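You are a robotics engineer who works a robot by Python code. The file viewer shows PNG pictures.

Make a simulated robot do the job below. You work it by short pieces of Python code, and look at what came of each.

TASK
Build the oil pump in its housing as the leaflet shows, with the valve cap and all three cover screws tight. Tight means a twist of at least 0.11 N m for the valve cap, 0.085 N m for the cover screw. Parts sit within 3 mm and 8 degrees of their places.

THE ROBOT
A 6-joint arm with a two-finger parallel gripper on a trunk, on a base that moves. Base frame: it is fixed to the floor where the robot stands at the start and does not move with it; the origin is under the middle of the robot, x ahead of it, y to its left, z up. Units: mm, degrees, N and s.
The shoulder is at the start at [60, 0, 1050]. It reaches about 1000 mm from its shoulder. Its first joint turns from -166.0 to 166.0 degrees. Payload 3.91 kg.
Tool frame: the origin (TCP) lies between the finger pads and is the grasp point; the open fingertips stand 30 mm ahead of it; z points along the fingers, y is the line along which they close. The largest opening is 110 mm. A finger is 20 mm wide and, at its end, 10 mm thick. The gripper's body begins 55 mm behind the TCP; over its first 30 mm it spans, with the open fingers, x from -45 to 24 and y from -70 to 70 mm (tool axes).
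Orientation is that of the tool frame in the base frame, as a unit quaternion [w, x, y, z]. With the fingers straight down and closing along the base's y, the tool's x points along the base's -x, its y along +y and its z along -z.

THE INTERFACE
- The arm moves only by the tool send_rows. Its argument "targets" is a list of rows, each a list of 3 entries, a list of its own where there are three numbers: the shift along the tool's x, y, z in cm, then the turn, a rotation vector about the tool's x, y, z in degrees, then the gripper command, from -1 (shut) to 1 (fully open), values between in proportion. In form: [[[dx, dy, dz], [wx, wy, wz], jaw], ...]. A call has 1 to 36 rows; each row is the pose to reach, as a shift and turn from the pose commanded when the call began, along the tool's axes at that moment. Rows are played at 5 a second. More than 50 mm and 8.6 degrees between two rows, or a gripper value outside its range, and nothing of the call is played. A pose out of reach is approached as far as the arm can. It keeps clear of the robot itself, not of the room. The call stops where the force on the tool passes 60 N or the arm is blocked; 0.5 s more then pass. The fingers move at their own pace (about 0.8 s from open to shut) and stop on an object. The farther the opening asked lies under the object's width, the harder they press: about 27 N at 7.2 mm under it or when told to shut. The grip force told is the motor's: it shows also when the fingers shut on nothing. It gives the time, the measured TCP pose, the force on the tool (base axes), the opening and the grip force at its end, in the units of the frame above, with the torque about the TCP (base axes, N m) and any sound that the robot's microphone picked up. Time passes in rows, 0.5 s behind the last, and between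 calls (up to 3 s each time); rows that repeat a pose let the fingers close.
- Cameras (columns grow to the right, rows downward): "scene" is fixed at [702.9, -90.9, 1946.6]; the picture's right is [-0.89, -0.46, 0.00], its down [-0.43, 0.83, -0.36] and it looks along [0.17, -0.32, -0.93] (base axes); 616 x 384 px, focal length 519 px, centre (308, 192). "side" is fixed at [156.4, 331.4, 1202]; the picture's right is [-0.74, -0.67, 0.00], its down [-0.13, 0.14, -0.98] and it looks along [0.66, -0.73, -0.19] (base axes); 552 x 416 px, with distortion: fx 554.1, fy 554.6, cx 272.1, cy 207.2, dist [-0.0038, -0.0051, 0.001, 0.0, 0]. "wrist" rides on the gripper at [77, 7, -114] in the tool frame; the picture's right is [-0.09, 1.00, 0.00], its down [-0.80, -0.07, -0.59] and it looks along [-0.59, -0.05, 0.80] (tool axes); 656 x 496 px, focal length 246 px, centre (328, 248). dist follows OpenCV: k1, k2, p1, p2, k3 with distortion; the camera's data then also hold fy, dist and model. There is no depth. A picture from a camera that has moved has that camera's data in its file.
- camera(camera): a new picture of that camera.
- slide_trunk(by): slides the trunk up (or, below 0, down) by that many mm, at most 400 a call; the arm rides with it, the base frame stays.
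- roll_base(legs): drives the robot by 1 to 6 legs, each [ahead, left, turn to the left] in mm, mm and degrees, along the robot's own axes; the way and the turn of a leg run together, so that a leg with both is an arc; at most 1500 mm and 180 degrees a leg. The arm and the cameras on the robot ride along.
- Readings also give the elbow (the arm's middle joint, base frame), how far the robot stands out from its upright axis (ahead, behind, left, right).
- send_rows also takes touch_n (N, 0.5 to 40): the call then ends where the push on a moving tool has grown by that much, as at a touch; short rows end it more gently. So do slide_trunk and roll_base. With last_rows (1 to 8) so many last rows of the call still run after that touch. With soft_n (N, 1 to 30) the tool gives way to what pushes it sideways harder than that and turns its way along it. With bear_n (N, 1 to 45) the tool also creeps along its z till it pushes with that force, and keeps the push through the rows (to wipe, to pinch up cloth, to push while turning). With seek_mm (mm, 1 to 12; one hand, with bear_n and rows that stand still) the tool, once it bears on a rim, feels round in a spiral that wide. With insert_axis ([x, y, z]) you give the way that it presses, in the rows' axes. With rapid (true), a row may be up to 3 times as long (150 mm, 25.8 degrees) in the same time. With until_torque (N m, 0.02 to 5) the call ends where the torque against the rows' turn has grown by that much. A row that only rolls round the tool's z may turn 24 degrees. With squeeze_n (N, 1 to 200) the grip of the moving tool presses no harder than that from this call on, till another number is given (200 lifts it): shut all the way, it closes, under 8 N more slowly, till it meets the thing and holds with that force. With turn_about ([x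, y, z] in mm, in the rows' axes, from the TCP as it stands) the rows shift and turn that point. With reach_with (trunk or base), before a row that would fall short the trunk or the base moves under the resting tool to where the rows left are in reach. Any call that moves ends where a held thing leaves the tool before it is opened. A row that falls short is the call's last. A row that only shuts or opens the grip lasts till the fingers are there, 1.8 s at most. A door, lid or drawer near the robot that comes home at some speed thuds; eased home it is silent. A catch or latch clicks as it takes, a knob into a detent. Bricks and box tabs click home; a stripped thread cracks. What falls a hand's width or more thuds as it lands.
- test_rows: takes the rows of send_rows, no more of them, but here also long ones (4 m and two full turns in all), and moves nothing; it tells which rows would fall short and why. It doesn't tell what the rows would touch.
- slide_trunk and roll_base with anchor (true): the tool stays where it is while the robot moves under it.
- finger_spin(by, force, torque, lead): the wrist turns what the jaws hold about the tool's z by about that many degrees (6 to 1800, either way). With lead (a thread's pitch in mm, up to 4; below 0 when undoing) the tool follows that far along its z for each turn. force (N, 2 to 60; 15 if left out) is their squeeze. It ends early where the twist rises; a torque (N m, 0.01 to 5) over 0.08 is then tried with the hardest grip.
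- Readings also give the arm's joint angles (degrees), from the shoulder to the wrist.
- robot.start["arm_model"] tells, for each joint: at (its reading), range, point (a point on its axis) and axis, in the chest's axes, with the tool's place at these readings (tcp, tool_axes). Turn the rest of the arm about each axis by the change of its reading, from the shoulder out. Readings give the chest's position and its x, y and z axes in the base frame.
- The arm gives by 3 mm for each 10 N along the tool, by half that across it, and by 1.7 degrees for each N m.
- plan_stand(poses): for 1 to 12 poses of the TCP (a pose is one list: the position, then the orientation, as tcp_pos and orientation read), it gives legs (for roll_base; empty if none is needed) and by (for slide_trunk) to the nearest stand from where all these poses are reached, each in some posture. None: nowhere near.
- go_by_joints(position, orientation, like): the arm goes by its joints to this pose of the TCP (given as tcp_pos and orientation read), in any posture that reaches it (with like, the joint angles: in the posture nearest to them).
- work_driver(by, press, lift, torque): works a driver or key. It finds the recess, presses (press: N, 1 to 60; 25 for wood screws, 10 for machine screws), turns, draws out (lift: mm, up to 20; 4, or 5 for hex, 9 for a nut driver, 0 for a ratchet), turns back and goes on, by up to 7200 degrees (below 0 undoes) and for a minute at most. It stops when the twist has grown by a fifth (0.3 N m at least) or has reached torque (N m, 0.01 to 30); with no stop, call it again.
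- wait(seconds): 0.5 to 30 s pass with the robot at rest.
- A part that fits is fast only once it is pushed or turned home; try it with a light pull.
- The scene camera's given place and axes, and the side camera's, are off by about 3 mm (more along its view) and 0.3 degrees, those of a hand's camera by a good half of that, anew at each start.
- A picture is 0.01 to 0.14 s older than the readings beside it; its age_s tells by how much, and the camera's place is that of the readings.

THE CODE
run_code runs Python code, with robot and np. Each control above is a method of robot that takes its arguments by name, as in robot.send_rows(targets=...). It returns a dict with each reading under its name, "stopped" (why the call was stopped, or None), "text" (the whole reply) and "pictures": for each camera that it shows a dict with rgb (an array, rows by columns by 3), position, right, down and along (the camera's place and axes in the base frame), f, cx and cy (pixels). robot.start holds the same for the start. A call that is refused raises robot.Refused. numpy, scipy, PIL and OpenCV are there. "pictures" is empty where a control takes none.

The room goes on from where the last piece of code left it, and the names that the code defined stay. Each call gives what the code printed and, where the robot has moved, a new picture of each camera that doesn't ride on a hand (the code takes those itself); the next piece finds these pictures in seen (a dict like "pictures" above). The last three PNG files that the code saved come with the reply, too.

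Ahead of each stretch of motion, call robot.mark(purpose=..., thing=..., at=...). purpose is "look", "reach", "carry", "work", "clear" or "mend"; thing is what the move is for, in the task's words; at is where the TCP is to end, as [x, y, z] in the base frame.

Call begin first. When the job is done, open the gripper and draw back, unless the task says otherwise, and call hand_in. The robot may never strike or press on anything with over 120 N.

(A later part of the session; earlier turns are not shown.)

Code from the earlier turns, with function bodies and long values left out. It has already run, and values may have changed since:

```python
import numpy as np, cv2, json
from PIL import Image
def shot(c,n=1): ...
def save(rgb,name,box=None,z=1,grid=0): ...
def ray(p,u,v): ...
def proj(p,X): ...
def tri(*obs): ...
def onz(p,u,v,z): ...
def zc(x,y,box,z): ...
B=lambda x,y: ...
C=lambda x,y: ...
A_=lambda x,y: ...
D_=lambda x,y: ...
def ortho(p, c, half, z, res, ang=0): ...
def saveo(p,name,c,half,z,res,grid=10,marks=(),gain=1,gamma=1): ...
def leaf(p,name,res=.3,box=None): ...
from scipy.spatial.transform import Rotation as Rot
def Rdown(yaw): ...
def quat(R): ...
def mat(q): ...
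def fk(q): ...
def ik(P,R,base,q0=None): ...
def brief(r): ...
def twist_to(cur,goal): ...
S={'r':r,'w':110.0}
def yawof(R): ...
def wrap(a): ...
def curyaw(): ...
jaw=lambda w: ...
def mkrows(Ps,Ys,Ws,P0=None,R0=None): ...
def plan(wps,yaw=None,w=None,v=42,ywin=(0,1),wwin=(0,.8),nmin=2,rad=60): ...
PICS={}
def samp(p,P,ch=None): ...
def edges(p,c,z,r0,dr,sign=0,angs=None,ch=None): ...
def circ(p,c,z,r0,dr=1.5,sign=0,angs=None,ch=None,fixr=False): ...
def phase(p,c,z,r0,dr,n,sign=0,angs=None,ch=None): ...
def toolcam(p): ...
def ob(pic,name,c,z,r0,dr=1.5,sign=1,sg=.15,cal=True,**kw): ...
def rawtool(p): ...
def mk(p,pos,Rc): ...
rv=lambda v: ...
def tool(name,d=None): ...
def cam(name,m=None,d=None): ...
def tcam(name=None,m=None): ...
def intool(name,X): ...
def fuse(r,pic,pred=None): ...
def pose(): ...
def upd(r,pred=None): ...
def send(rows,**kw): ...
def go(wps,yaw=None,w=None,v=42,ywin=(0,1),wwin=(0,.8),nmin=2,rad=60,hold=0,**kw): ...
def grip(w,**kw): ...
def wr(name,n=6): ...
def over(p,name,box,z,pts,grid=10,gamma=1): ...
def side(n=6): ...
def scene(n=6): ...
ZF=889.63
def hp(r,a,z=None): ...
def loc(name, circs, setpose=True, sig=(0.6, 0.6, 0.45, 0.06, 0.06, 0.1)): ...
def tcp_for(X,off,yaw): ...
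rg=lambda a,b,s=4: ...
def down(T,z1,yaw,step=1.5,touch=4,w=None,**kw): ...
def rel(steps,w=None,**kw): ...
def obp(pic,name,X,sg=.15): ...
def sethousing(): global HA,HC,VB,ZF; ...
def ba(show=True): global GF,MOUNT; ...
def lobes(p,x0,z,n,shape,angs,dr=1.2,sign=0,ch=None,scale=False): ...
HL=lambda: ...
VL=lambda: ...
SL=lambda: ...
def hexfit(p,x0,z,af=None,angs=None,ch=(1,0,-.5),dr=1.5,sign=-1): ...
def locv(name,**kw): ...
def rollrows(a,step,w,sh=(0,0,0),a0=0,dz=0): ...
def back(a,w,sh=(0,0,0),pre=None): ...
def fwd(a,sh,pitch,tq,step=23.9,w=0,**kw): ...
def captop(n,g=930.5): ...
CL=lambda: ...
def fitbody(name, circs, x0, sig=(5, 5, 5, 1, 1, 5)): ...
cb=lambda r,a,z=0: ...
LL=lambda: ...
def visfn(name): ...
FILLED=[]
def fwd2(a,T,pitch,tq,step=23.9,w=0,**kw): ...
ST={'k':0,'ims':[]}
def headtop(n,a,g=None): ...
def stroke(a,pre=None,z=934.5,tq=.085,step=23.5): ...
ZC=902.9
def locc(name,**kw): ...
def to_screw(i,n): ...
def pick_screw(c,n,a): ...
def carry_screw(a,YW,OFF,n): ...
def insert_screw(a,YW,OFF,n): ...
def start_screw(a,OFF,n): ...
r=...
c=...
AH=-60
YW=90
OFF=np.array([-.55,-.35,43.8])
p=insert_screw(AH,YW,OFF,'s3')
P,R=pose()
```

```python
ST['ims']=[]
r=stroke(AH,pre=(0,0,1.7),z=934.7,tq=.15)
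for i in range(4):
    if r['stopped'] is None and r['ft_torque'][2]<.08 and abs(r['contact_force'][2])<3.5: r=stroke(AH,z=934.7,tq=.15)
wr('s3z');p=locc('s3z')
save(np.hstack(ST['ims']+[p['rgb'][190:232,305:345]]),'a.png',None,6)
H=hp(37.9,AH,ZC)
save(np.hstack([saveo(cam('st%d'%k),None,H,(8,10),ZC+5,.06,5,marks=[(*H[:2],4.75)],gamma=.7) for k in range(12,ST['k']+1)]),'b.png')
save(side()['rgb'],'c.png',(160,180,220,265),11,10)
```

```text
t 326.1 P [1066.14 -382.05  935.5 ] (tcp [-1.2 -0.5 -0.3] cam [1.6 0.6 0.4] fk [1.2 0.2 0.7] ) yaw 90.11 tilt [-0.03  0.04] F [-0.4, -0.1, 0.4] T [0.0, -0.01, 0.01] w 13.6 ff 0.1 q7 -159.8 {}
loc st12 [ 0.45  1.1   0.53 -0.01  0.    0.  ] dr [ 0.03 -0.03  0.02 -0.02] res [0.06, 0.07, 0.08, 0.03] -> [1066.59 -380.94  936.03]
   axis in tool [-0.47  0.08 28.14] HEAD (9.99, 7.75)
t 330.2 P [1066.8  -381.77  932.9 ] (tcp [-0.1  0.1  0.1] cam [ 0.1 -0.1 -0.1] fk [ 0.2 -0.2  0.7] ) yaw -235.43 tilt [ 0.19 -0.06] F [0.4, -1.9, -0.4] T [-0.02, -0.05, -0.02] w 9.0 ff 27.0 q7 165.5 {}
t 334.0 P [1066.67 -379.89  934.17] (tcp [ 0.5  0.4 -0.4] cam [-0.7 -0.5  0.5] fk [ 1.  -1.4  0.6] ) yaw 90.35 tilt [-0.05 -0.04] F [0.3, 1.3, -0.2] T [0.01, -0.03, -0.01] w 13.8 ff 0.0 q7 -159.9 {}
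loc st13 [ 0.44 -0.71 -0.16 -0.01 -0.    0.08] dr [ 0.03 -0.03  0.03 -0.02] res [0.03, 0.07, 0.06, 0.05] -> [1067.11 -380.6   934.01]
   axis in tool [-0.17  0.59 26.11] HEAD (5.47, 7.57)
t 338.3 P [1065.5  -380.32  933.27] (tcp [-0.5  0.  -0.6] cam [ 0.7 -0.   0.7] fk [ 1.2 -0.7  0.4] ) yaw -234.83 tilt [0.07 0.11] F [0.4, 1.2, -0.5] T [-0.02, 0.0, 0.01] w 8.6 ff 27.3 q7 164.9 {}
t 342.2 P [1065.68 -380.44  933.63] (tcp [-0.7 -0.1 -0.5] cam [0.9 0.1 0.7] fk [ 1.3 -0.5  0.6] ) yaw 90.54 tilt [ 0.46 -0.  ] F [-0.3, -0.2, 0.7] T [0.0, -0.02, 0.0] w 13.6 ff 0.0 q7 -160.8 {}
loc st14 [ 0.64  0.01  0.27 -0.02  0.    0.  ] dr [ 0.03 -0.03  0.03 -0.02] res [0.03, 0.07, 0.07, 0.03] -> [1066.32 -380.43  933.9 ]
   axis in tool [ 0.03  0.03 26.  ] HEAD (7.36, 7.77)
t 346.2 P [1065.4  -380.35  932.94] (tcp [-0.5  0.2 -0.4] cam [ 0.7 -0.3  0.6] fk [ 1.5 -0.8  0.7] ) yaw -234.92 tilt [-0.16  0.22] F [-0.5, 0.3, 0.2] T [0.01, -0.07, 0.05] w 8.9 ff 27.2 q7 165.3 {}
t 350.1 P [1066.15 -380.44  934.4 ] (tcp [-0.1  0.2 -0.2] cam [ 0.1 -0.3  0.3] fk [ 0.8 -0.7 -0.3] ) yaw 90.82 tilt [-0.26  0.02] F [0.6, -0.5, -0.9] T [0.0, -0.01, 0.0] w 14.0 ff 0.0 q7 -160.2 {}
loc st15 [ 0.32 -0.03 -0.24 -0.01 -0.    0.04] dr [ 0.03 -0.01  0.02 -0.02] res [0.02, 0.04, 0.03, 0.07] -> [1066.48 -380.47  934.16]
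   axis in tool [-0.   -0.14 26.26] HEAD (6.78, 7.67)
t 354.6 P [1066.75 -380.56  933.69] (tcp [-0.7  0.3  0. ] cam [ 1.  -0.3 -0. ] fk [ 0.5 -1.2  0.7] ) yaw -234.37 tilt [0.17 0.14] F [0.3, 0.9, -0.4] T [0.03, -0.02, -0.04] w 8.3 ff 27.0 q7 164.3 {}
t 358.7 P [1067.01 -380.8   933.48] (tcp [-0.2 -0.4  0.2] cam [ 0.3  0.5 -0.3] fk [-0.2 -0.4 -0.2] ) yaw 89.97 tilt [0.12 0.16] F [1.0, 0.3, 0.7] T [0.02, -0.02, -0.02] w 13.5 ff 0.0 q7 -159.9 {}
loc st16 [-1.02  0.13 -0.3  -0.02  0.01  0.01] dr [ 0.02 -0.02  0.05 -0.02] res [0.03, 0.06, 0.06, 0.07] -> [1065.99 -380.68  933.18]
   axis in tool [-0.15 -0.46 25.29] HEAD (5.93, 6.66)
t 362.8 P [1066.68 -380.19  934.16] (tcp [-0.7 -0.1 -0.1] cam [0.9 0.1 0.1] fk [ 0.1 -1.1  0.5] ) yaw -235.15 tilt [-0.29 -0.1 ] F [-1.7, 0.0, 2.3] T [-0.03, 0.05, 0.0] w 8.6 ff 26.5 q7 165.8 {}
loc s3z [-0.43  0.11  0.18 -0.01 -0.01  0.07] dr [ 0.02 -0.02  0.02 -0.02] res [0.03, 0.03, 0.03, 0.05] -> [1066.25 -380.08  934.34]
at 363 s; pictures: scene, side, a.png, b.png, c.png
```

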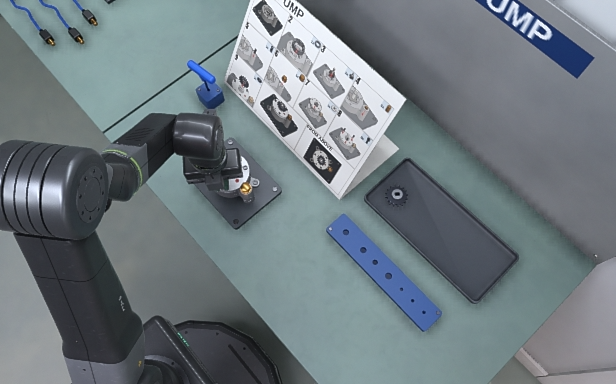

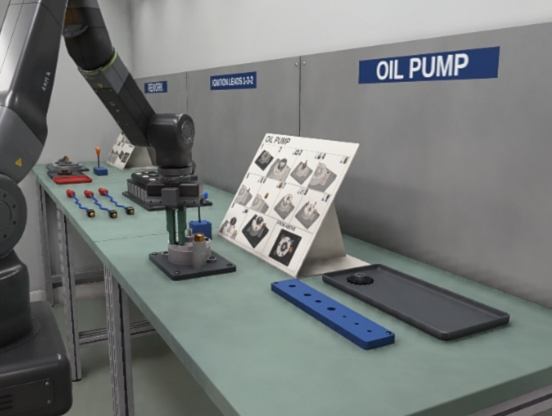

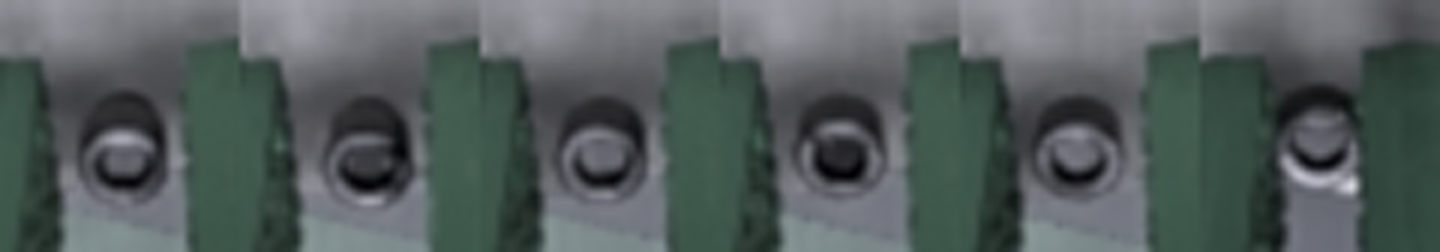

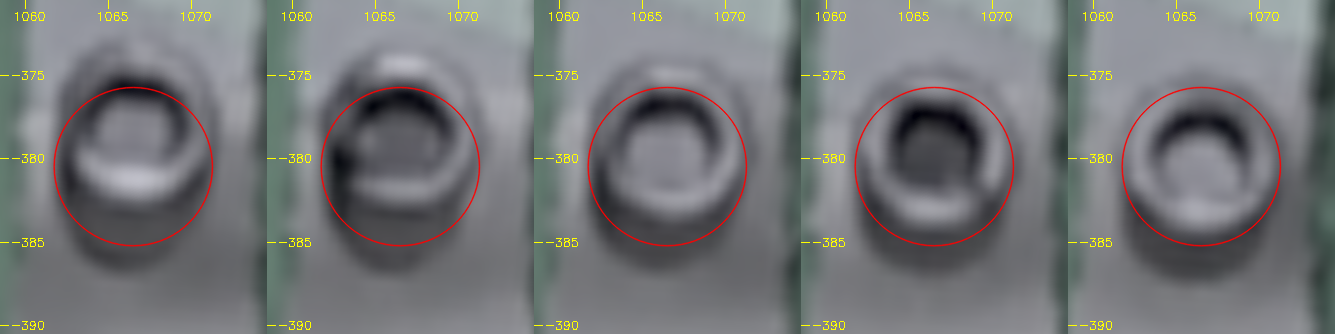

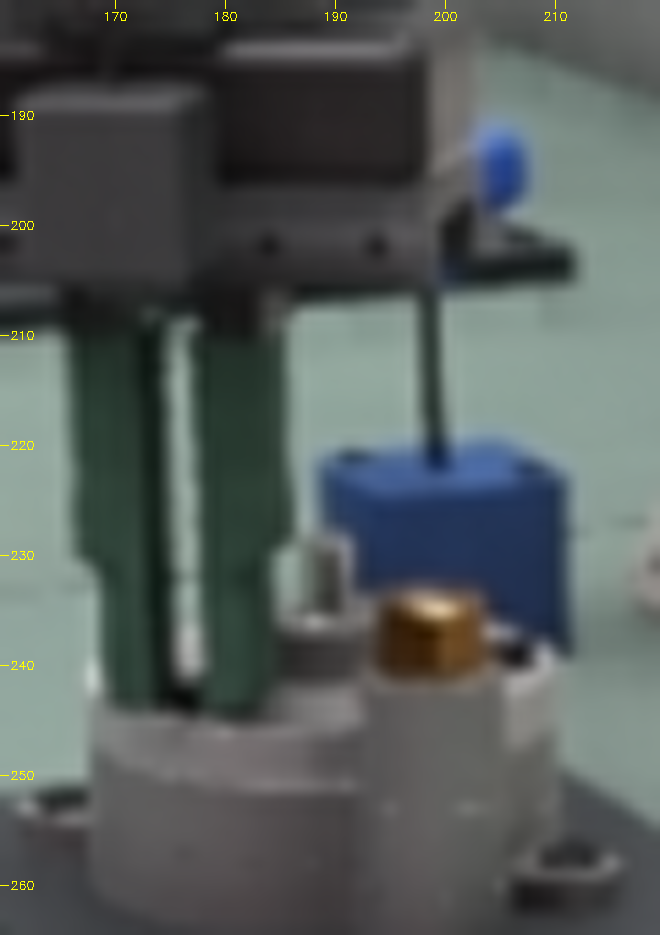

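```python
sc,sd=cam('SC'),cam('SD')
K={}
for n,a,b in [('hole',A_(232,240),D_(538,380)),('handle',A_(187,128),D_(524,122)),('e1',A_(126,84),D_(470,106)),('e2',A_(250,176),D_(580,137))]:
    K[n]=tri((sc,*a[1:]),(sd,*b[1:]))[0];print(n,K[n])
im=ortho(sc,K['handle'],(55,55),K['handle'][2],.25);m=(im[...,2]-im[...,0]>125)&(im[...,2]>190);ys,xs=np.nonzero(m);Q=np.c_[xs*.25-55,55-ys*.25];w_,v_=np.linalg.eigh(np.cov(Q.T));print(Q.mean(0),np.degrees(np.arctan(v_[1,1]/v_[0,1])),np.ptp(Q@v_,axis=0))
KH=K['handle'].copy();YW=-11.5
P,R=pose();robot.mark(purpose='clear',thing='cover screw',at=[float(P[0]),float(P[1]),985])
r=send([[[0,0,-.07],[0,0,0],jaw(15)],[[0,0,-.07],[0,0,0],jaw(15)]])
def go_turn(wps,yaw,w,wwin=(.2,.6),rad=35,v=42,**kw):
    y0=curyaw();N=int(np.ceil(abs(yaw-y0)/8.4))+2
    Ps,_,Ws=plan(wps,yaw=y0,w=w,wwin=wwin,rad=rad,nmin=N,v=v);N=len(Ps)
    sp=np.ones(N);sp[[0,-1]]=.3;sp[[1,-2]]=.7;Ys=y0+(yaw-y0)*np.cumsum(sp)/sp.sum()
    rows=mkrows(Ps,Ys,Ws);return send(rows+rows[-1:],**kw)
robot.mark(purpose='reach',thing='hex key',at=[float(KH[0]),float(KH[1]),960])
print(ik((KH[0],KH[1],1060),Rdown(YW),(996.8,113.9,-111.1)))
r=go_turn([(P[0],P[1],1030),(KH[0],KH[1],1060),(KH[0],KH[1],1025)],YW,44,wwin=(.25,.7))
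p=wr('k1');save(p['rgb'],'a.png',(208,90,448,290),5,20)
saveo(p,'b.png',KH,(50,30),KH[2],.08,5)
P,R=pose();over(side(),'c.png',(170,160,230,245),11,[P+R@np.array([0,0,z]) for z in (30,)]+[KH,K['hole']])
```

```text
hole [1225.7 -580.1  894.6]
handle [1229.  -579.6  969. ]
e1 [1259.3 -585.3  969.6]
e2 [1197.  -572.5  969.2]
[0.69466771 0.30257318] -12.672215398068774 [15.43134236 76.42036931]
t 363.7 P [1066.66 -380.6   934.82] (tcp [-0.2  0.3 -0.2] cam [ 1.2 -1.7 -0.3] fk [ 1.2 -1.   0.9] ) yaw -235.11 tilt [-0.31 -0.07] F [0.2, 0.3, 0.3] T [0.0, 0.02, 0.01] w 15.7 ff 0.0 q7 165.9 {}
(array([-48.,  56.,  38.,   0.,  87., -51.]), 0.0)
t 370.0 P [1229.27 -579.37 1026.09] (tcp [ 0.4 -0.   0.6] cam [-0.5  0.1 -0.8] fk [ 0.1  0.3 -0.4] ) yaw -11.50 tilt [ 0.2  -0.17] F [0.5, 0.4, -0.1] T [-0.04, 0.01, -0.01] w 44.5 ff 0.0 q7 -51.3 {}
at 370 s; pictures: scene, side, a.png, b.png, c.png
```

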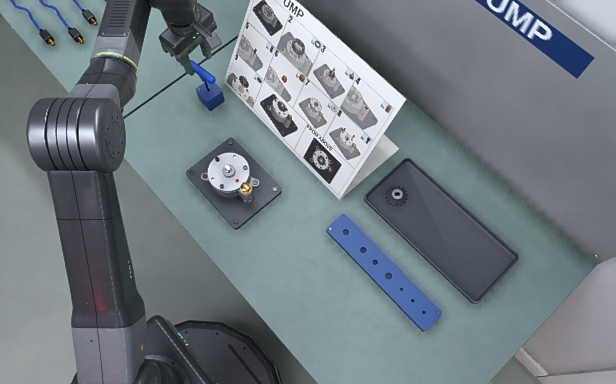

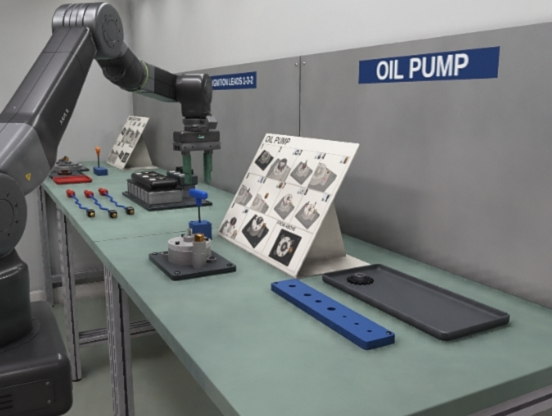

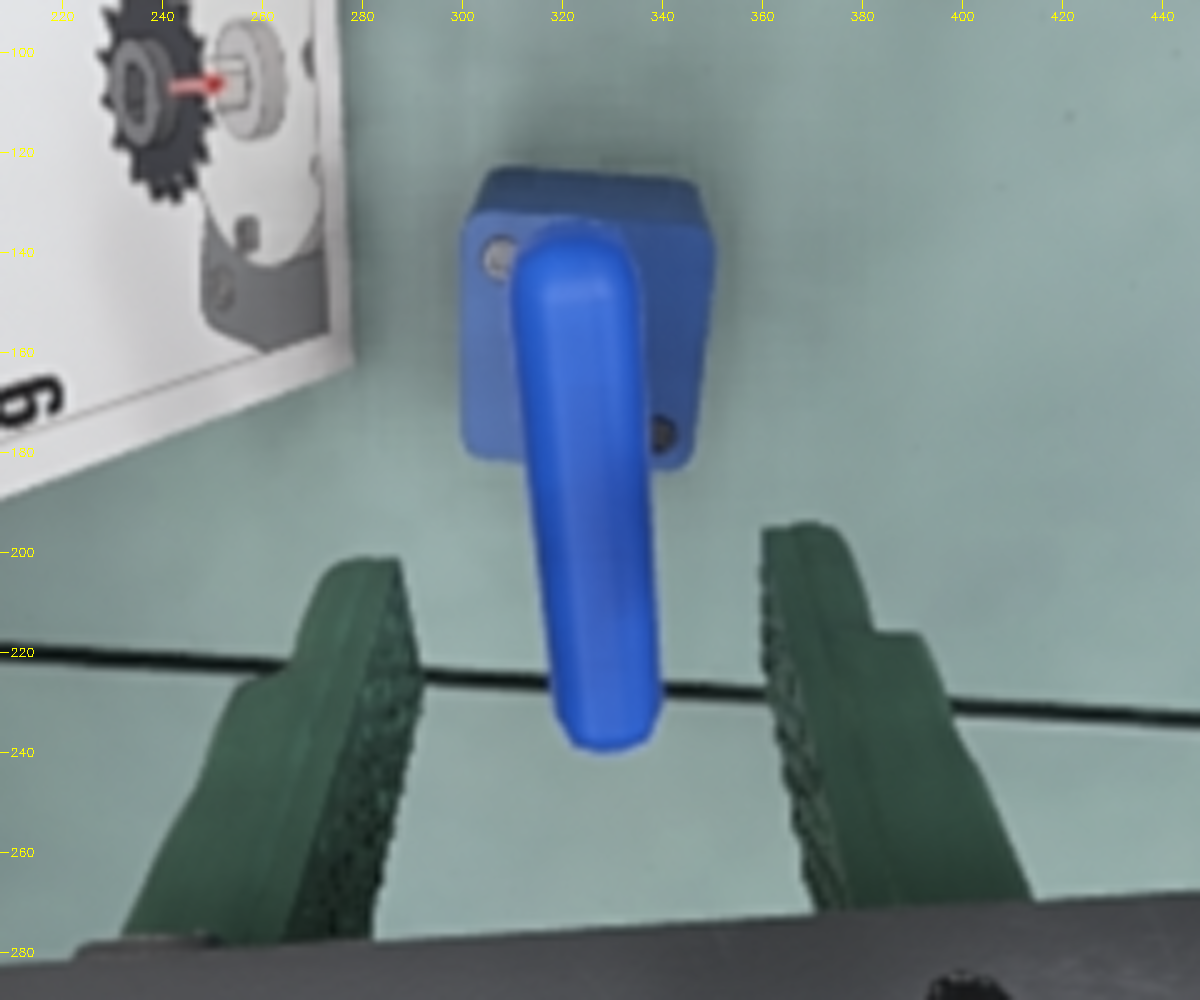

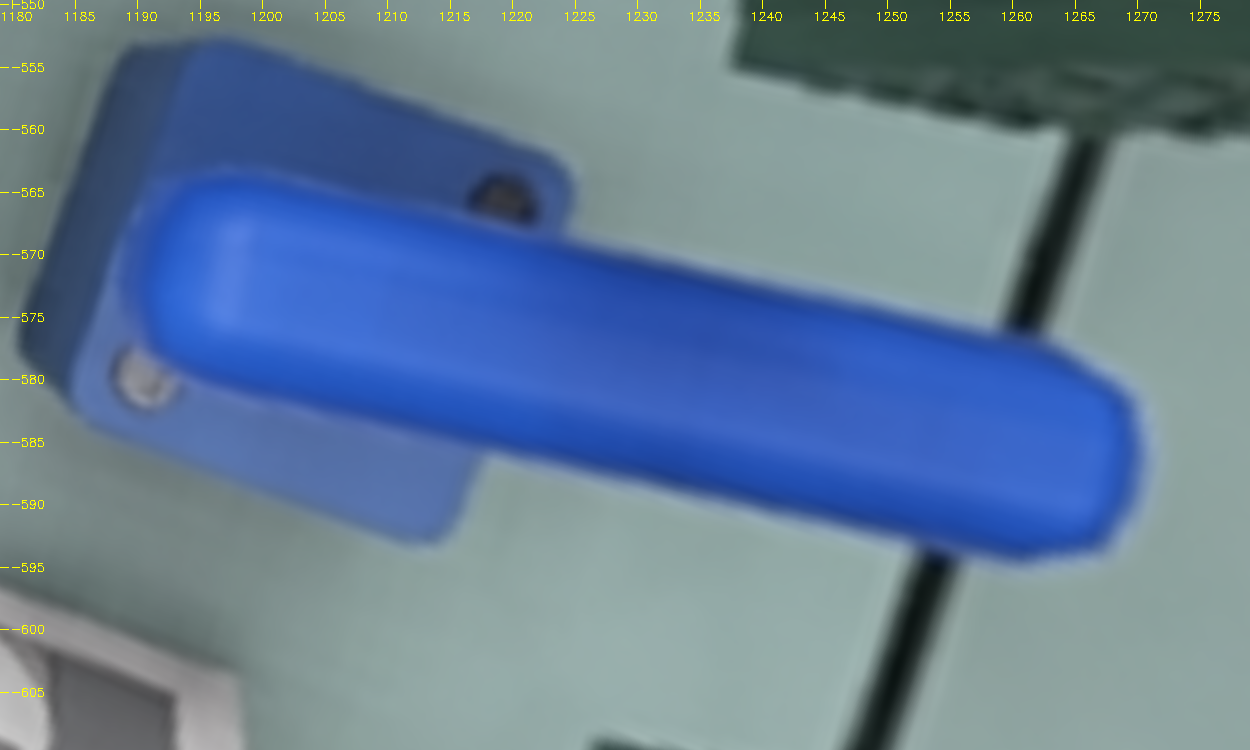

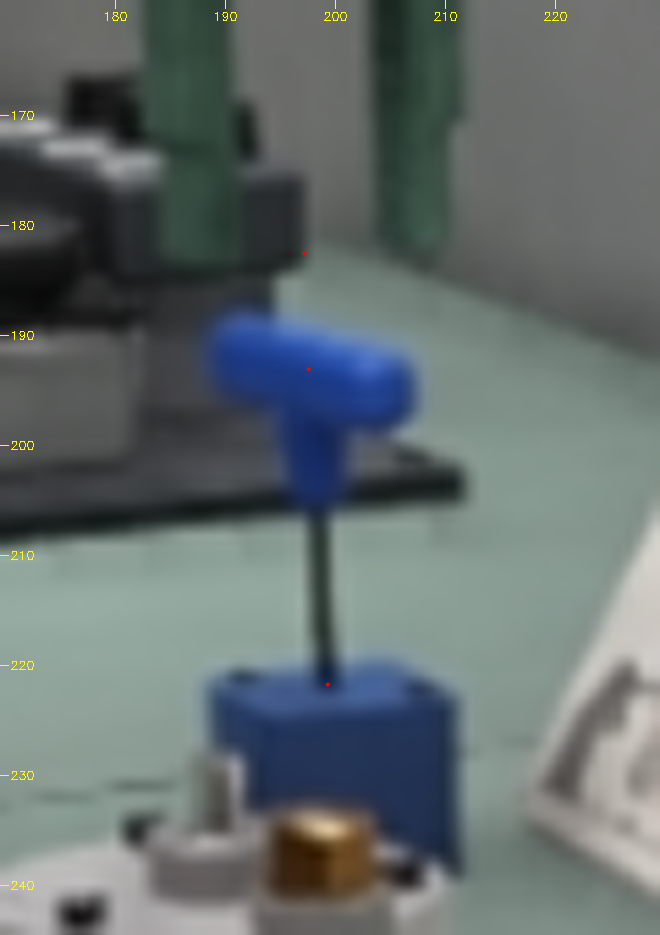

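```python
print(pose())
```

```text
(array([1229.27124999, -579.36519547, 1026.08501368]), array([[-0.97992081,  0.19935542,  0.00355155],
       [ 0.19934545,  0.97992477, -0.00297293],
       [-0.00407292, -0.00220525, -0.99998927]]))
at 370 s; pictures: none, as the robot has not moved
```

```python
q=wr('k2',8); save(q['rgb'],'a.png',(150,60,550,460),2.4,50)
sd=side(10); print(proj(sd,[1229,-579.3,969]),proj(sd,[1225.7,-580.1,894.6]),proj(sd,hp(0,0,ZC)))
save(sd['rgb'],'b.png',None,2,50)
u,v=proj(sd,[1229,-579.3,950]).astype(int)
over(sd,'c.png',(u-50,v-60,u+50,v+50),9,[[1229,-579.3,969],[1225.7,-580.1,894.6]])
print(K)
```

```text
[197.48669448 193.08438987] [199.30549101 221.7279575 ] [188.41941889 240.07390636]
{'hole': array([1225.7, -580.1,  894.6]), 'handle': array([1229. , -579.6,  969. ]), 'e1': array([1259.3, -585.3,  969.6]), 'e2': array([1197. , -572.5,  969.2])}
at 370 s; pictures: a.png, b.png, c.png
```

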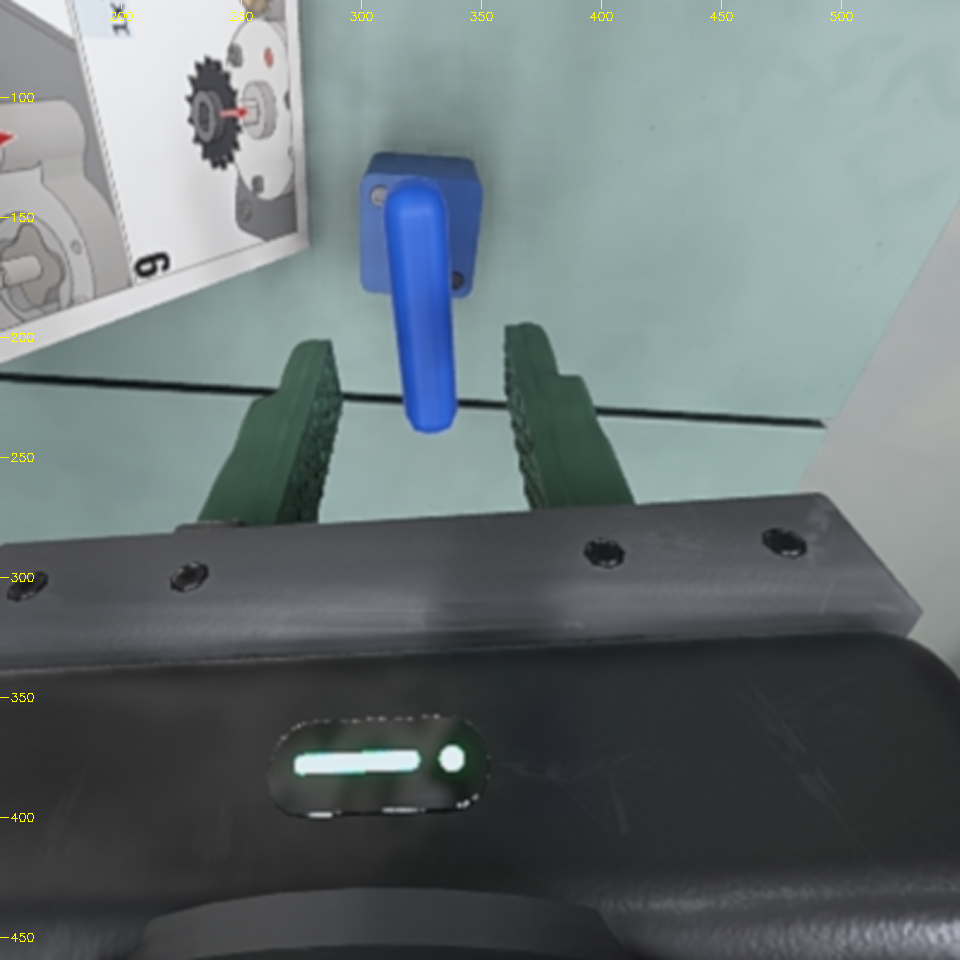

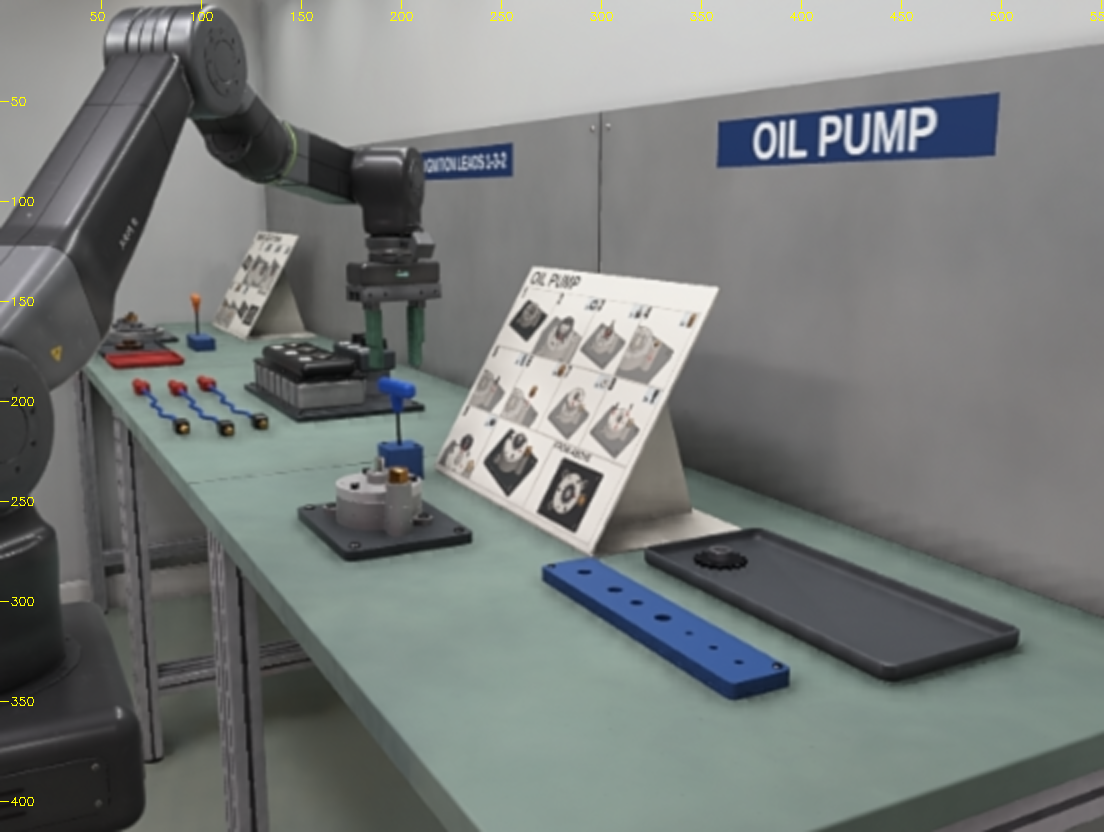

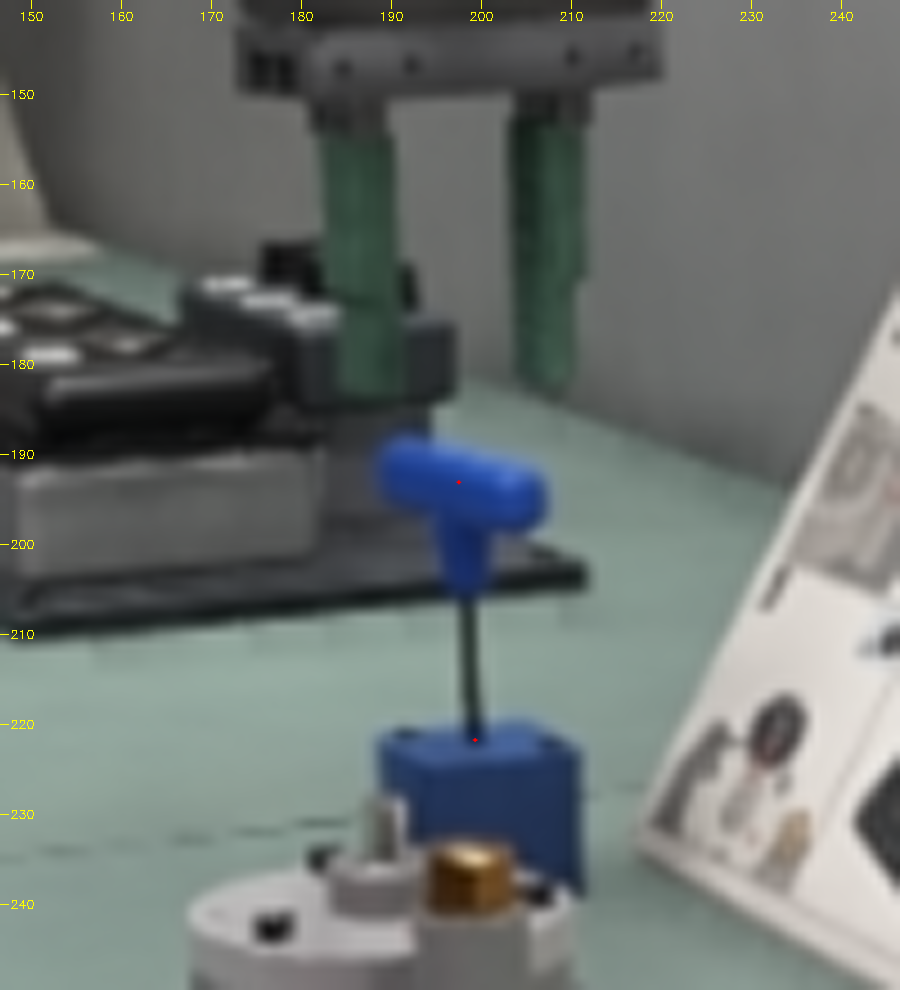

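```python
q=cam('k2');print(q['position'])
a=saveo(q,None,(1226,-580),(50,40),894.6,.11,marks=[(1225.7,-580.1,2.5)],gamma=.8)
Image.fromarray(a).save('a.png')
a=saveo(q,'b.png',(1229,-580),(55,30),969,.11,marks=[(1229,-579.3,2.5)],gamma=.8)
sc=scene(10);u,v=proj(sc,[1229,-579.3,950]).astype(int);print(u,v)
over(sc,'c.png',(max(u-50,0),max(v-50,0),u+50,v+50),9,[[1229,-579.3,969],[1225.7,-580.1,894.6]])
print([ (n,np.round(tool(n)[0]).tolist(),round(yawof(tool(n)[1]))) for n in PICS if n not in('SC','SD')])
```

```text
[1155.80148911 -554.96558965 1139.20143657]
202 75
[('W1', [792.0, -244.0, 1135.0], -111), ('W0', [407.0, -62.0, 1136.0], 0), ('or1', [503.0, -493.0, 944.0], -123), ('or2', [505.0, -496.0, 893.0], -123), ('or2b', [504.0, -495.0, 892.0], -123), ('or3', [568.0, -481.0, 981.0], -121), ('or4', [506.0, -496.0, 887.0], -123), ('or5', [506.0, -496.0, 887.0], -123), ('or6', [506.0, -495.0, 907.0], -123), ('or7', [1071.0, -417.0, 954.0], -109), ('or8', [1072.0, -419.0, 928.0], -109), ('or9', [1073.0, -419.0, 925.0], -109), ('or10', [1072.0, -419.0, 922.0], -109), ('or11', [1072.0, -419.0, 922.0], -109), ('or12', [1072.0, -418.0, 922.0], -109), ('ir1', [786.0, -424.0, 961.0], -170), ('ir2', [784.0, -425.0, 933.0], -170), ('ir3', [784.0, -424.0, 961.0], -170), ('ir4', [1070.0, -418.0, 973.0], 157), ('ir5', [1069.0, -416.0, 964.0], 157), ('ir6', [1069.0, -417.0, 946.0], 157), ('pl1', [735.0, -406.0, 920.0], 160), ('pl2', [735.0, -406.0, 895.0], 160), ('pl3', [735.0, -406.0, 925.0], 160), ('pl4', [1015.0, -396.0, 966.0], 160), ('pl5', [1014.0, -396.0, 961.0], 160), ('pl6', [1014.0, -397.0, 949.0], 160), ('pl7', [1015.0, -397.0, 948.0], 160), ('sp1', [702.0, -394.0, 922.0], 160), ('sp2', [700.0, -393.0, 896.0], 160), ('sp3', [700.0, -393.0, 927.0], 160), ('sp4', [1015.0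, -397.0, 964.0], 160), ('sp5', [1013.0, -396.0, 948.0], 160), ('sp6', [1013.0, -396.0, 948.0], 160), ('cp1', [663.0, -378.0, 917.0], -51), ('cp2', [664.0, -379.0, 897.0], -50), ('cp3', [663.0, -381.0, 926.0], -50), ('cp4', [1014.0, -394.0, 965.0], 83), ('cp5', [1013.0, -396.0, 960.0], 83), ('cp6', [1014.0, -397.0, 956.0], 83), ('cp7', [1014.0, -397.0, 955.0], 123), ('cp8', [1014.0, -397.0, 955.0], 122), ('cp9', [1015.0, -396.0, 956.0], 63), ('cp10', [1014.0, -396.0, 954.0], 123), ('cpa0', [1014.0, -397.0, 953.0], 63), ('cpb0', [1014.0, -396.0, 953.0], 123), ('cpa1', [1014.0, -396.0, 953.0], 63), ('cpb1', [1014.0, -396.0, 952.0], 123), ('cpa2', [1014.0, -396.0, 951.0], 63), ('cpb2', [1014.0, -397.0, 951.0], 38), ('cp11', [1014.0, -397.0, 951.0], -1), ('cp12', [1014.0, -397.0, 951.0], -3), ('cp13', [1014.0, -397.0, 951.0], -3), ('cv1', [607.0, -526.0, 922.0], -74), ('cv2', [608.0, -529.0, 896.0], -74), ('cv3', [607.0, -528.0, 897.0], -74), ('cv4', [607.0, -530.0, 920.0], -74), ('cv5', [1070.0, -413.0, 987.0], 70), ('cv6', [1070.0, -417.0, 977.0], 70), ('cv7', [1070.0, -417.0, 946.0], 70), ('cv8', [1070.0, -417.0, 935.0], 70), ('cv9', [1070.0, -416.0, 934.0], 70), ('s1a', [628.0, -366.0, 919.0], 30), ('s1b', [627.0, -366.0, 898.0], 30), ('s1c', [627.0, -366.0, 924.0], 30), ('s1d', [1109.0, -430.0, 956.0], 92), ('s1e', [1108.0, -431.0, 948.0], 92), ('s1f', [1108.0, -430.0, 936.0], 92), ('s1g', [1108.0, -431.0, 935.0], 128), ('s1h', [1108.0, -430.0, 935.0], 128), ('st1', [1108.0, -431.0, 936.0], 93), ('st1b', [1109.0, -431.0, 934.0], -87), ('st2', [1108.0, -430.0, 934.0], 93), ('st2b', [1108.0, -431.0, 934.0], -25), ('st3', [1108.0, -431.0, 934.0], 93), ('st4', [1109.0, -430.0, 934.0], 93), ('st5', [1108.0, -431.0, 934.0], 93), ('st6', [1109.0, -431.0, 934.0], 93), ('st6b',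 [1108.0, -431.0, 934.0], 128), ('s2a', [597.0, -354.0, 918.0], 30), ('s2b', [598.0, -356.0, 897.0], 30), ('s2d', [1044.0, -441.0, 958.0], 86), ('s2e', [1043.0, -443.0, 948.0], 86), ('s2f', [1044.0, -443.0, 935.0], 86), ('s2g', [1044.0, -443.0, 934.0], 120), ('s2h', [1044.0, -443.0, 934.0], 120), ('st7', [1043.0, -442.0, 936.0], 85), ('st8', [1044.0, -442.0, 934.0], 86), ('st9', [1044.0, -442.0, 934.0], 86), ('st10', [1045.0, -442.0, 934.0], 86), ('st11', [1043.0, -442.0, 933.0], 85), ('s2z', [1044.0, -443.0, 934.0], 121), ('s3a', [568.0, -342.0, 916.0], 30), ('s3b', [567.0, -344.0, 898.0], 30), ('s3d', [1066.0, -380.0, 957.0], 90), ('s3e', [1066.0, -381.0, 949.0], 90), ('s3f', [1066.0, -381.0, 937.0], 90), ('s3g', [1067.0, -381.0, 936.0], 125), ('s3h', [1067.0, -381.0, 936.0], 125), ('st12', [1067.0, -381.0, 936.0], 90), ('st13', [1067.0, -381.0, 934.0], 90), ('st14', [1066.0, -380.0, 934.0], 91), ('st15', [1066.0, -380.0, 934.0], 91), ('st16', [1066.0, -381.0, 933.0], 90), ('s3z', [1066.0, -380.0, 934.0], 125), ('k1', [1229.0, -579.0, 1026.0], -11), ('k2', [1229.0, -579.0, 1026.0], -11)]
at 370 s; pictures: a.png, b.png, c.png
```

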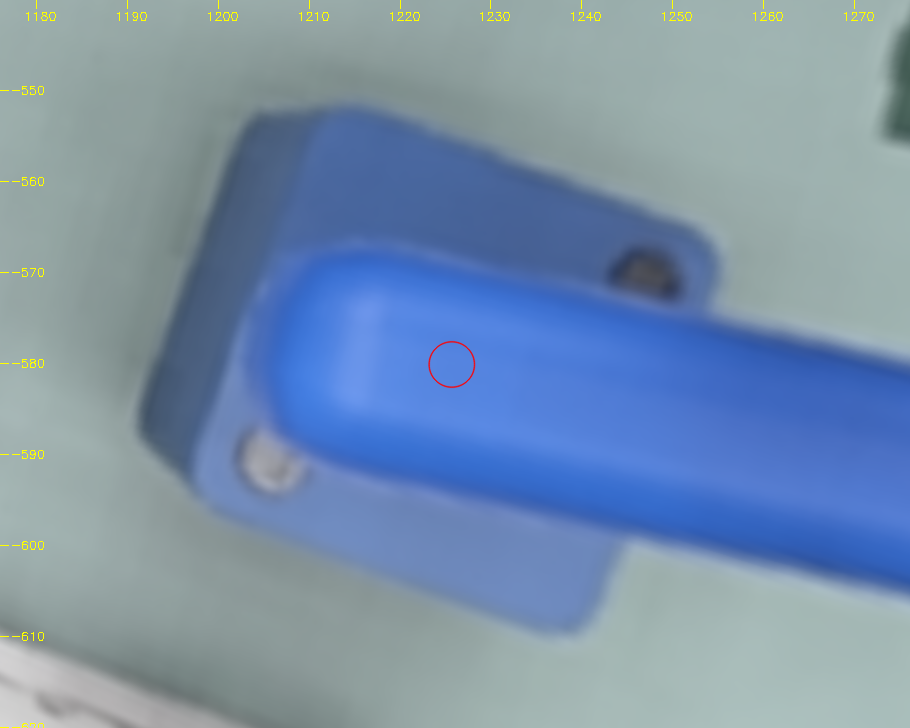

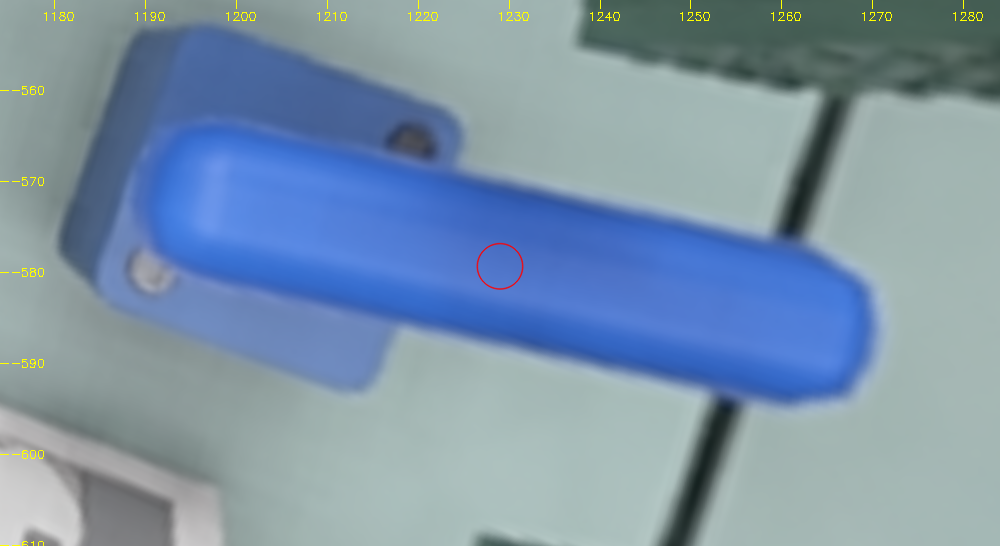

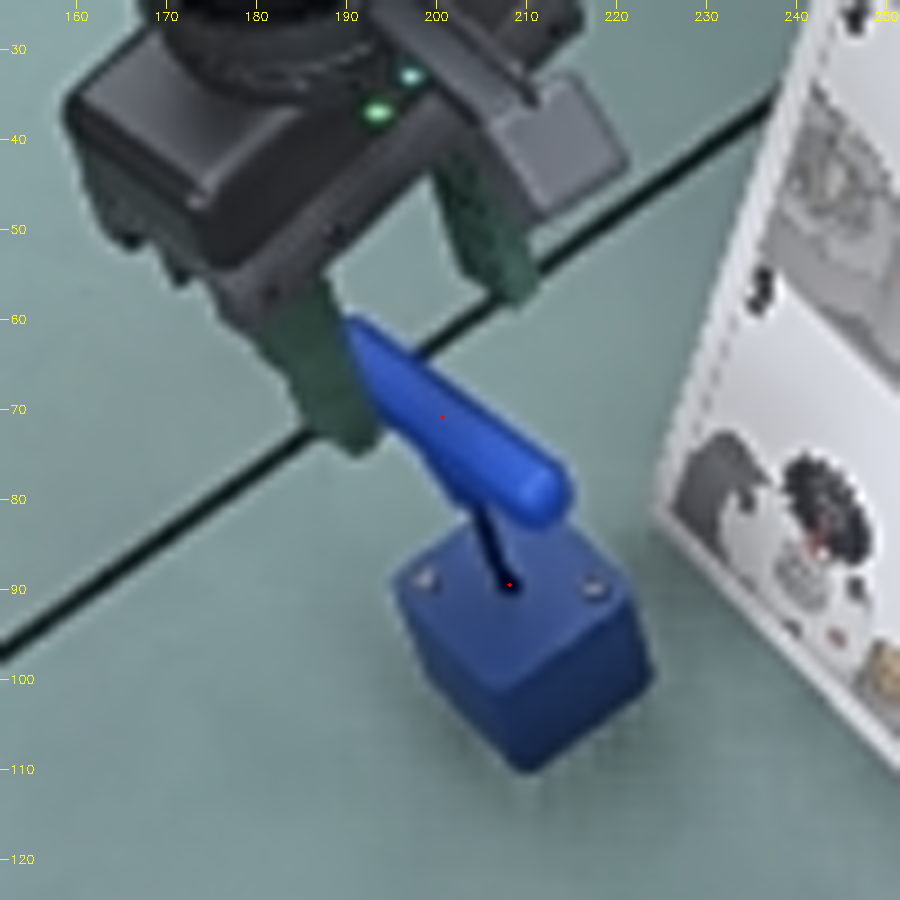

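```python
from scipy.spatial.transform import Slerp
def Raxis(yaw,z):
    z=np.array(z,float);z/=np.linalg.norm(z);R=Rdown(yaw);c=np.cross(R[:,2],z);s=np.linalg.norm(c)
    return R if s<1e-9 else rv(np.degrees(np.arcsin(s))*c/s)@R
def rowsR(Ps,Rs,Ws):
    P0,R0=pose()
    return [[(R0.T@(np.array(P)-P0)/10).tolist(),Rot.from_matrix(R0.T@R).as_rotvec(degrees=True).tolist(),jaw(w)] for P,R,w in zip(Ps,Rs,Ws)]
def goR(P1,R1,fr,w=None,**kw):
    P0,R0=pose();w0=S['w'];w=w0 if w is None else w;sl=Slerp([0,1],Rot.from_matrix([R0,R1]))
    return send(rowsR([P0+(np.array(P1)-P0)*f for f in fr],[sl(f).as_matrix() for f in fr],[w0+(w-w0)*f for f in fr]),**kw)
K['hole']=np.array([1226.1,-580.6,894.8]);KH=np.array([1229.0,-578.9,969])
RK=Raxis(-12.0,(-.031,-.018,-1));PK=KH+RK[:,2]*24
robot.mark(purpose='reach',thing='hex key',at=PK.round(1).tolist())
r=goR(PK,RK,[.15,.42,.7,.9,1],w=32)
q=wr('k3',8);save(q['rgb'],'a.png',(180,20,480,320),3.2,50)
saveo(q,'b.png',(1229,-580),(55,30),969,.11,marks=[(KH[0],KH[1],2.5),(1197.9,-572.3,8.3)],gamma=.8)
print(intool('k3',KH),intool('k3',K['hole']))
sd=side(10);u,v=proj(sd,[1229,-579.3,950]).astype(int)
over(sd,'c.png',(u-50,v-60,u+50,v+50),9,[KH,K['hole']])
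```

```text
t 371.5 P [1228.02 -579.57  944.7 ] (tcp [-0.4 -0.2 -0. ] cam [ 0.4  0.1 -0.2] fk [0.2 0.9 0.1] ) yaw -12.02 tilt [-1.71 -0.78] F [0.8, 0.2, -0.4] T [-0.01, -0.01, 0.02] w 33.4 ff 0.0 q7 -49.7 {}
[ -0.17942      0.38431248 -24.32220656] [ 0.34275137 -0.43549703 49.94753997]
at 371 s; pictures: scene, side, a.png, b.png, c.png
```

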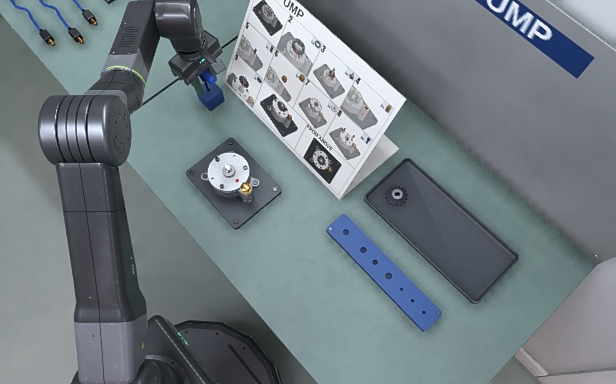

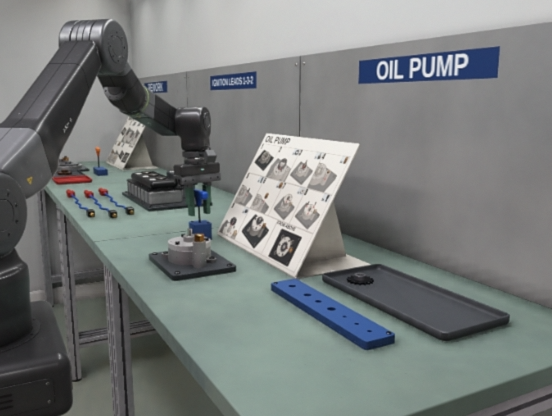

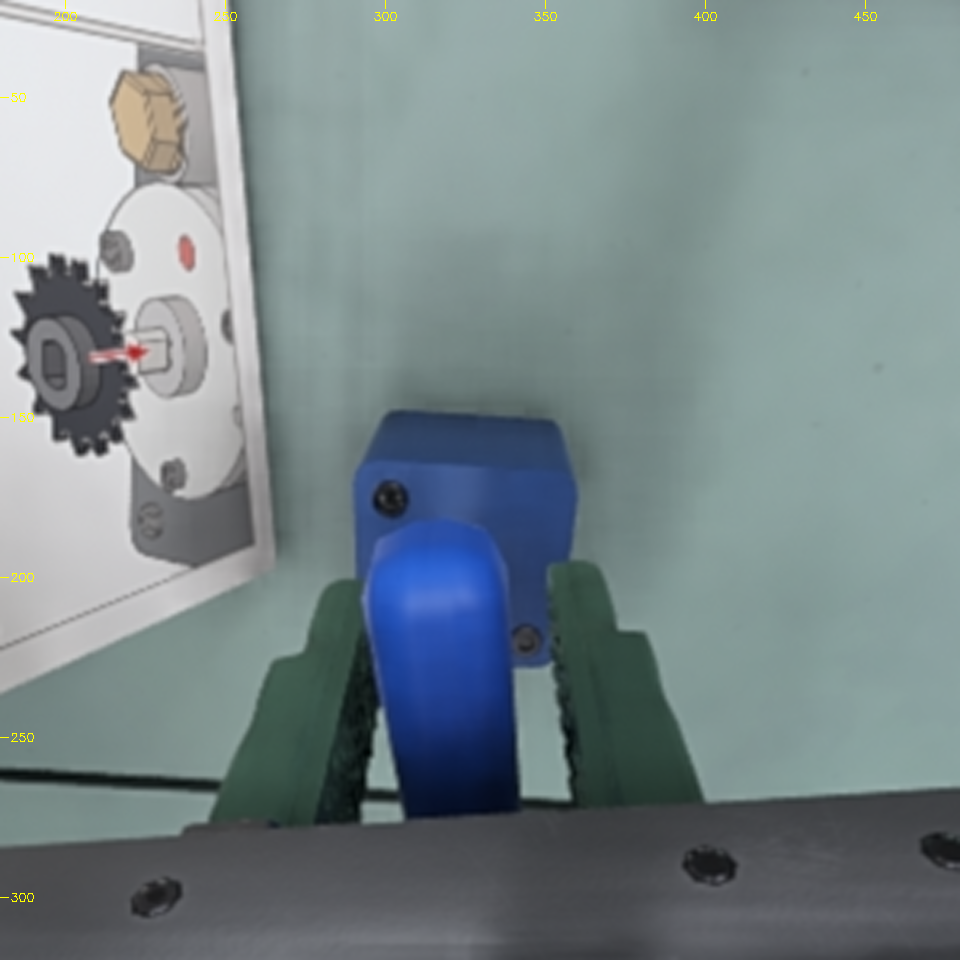

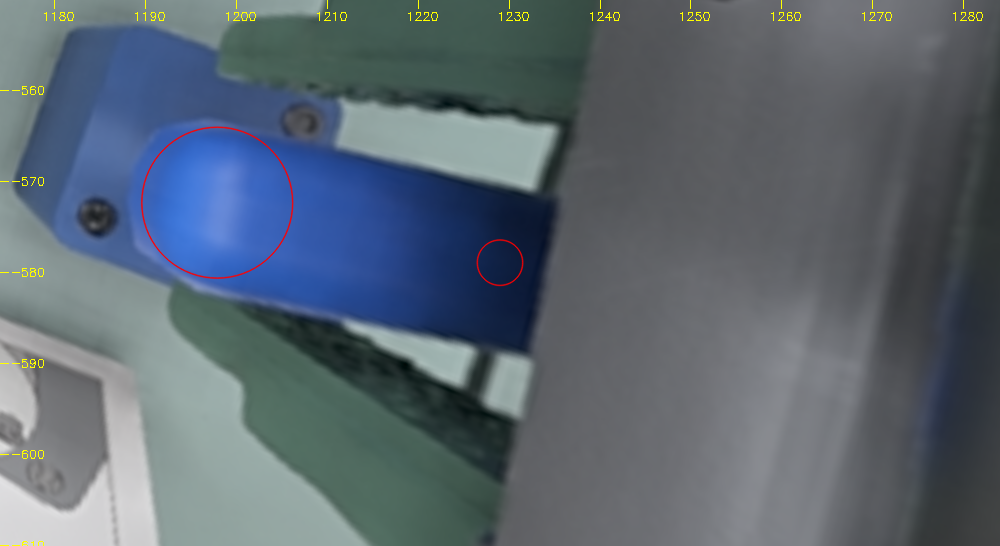

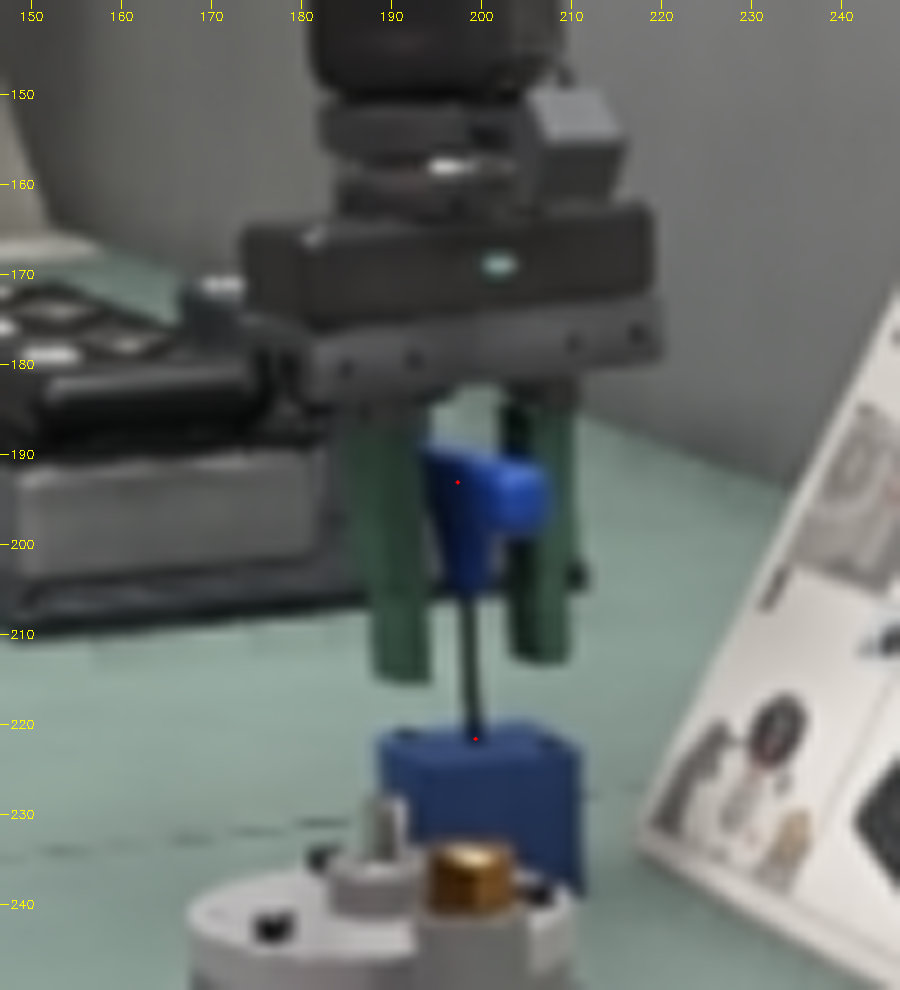

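```python
r=grip(0)
q=wr('k4',6);KG=pose()
robot.mark(purpose='carry',thing='hex key',at=(KG[0]-KG[1][:,2]*65).round(1).tolist())
r=rel([(0,0,-z) for z in (3,9,20,35,52,65)])
q=wr('k5',10);save(q['rgb'],'a.png',(260,110,380,230),8,10)
sd=side(12);u,v=proj(sd,[1229,-579.3,970]).astype(int);P,R=pose()
over(sd,'c.png',(u-50,v-60,u+50,v+50),9,[P+R[:,2]*z for z in(-24,30,70,80,90)]+[K['hole']])
print([proj(tcam('k5'),[0,0,z]).round(1) for z in(70,80,85,90)])
```

```text
t 372.2 P [1228.07 -579.76  944.88] (tcp [-0.4 -0.4 -0.2] cam [0.6 0.1 0.7] fk [ 0.1  1.2 -0. ] ) yaw -12.00 tilt [-1.57 -0.98] F [0.9, -1.1, 0.6] T [-0.02, -0.02, 0.0] w 17.4 ff 26.6 q7 -49.7 {'mean force': [0.13, -0.17, -0.05]}
t 373.9 P [1229.14 -577.67 1009.96] (tcp [0.1 0.5 0. ] cam [-0.7  0.3  0.1] fk [0.2 0.1 0.5] ) yaw -12.03 tilt [-1.55 -1.02] F [0.5, 0.2, -0.1] T [0.0, -0.01, -0.04] w 17.4 ff 27.0 q7 -49.8 {}
[array([325.5, 187.4]), array([325.7, 182.5]), array([325.7, 180.2]), array([325.8, 178. ])]
at 374 s; pictures: scene, side, a.png, c.png
```

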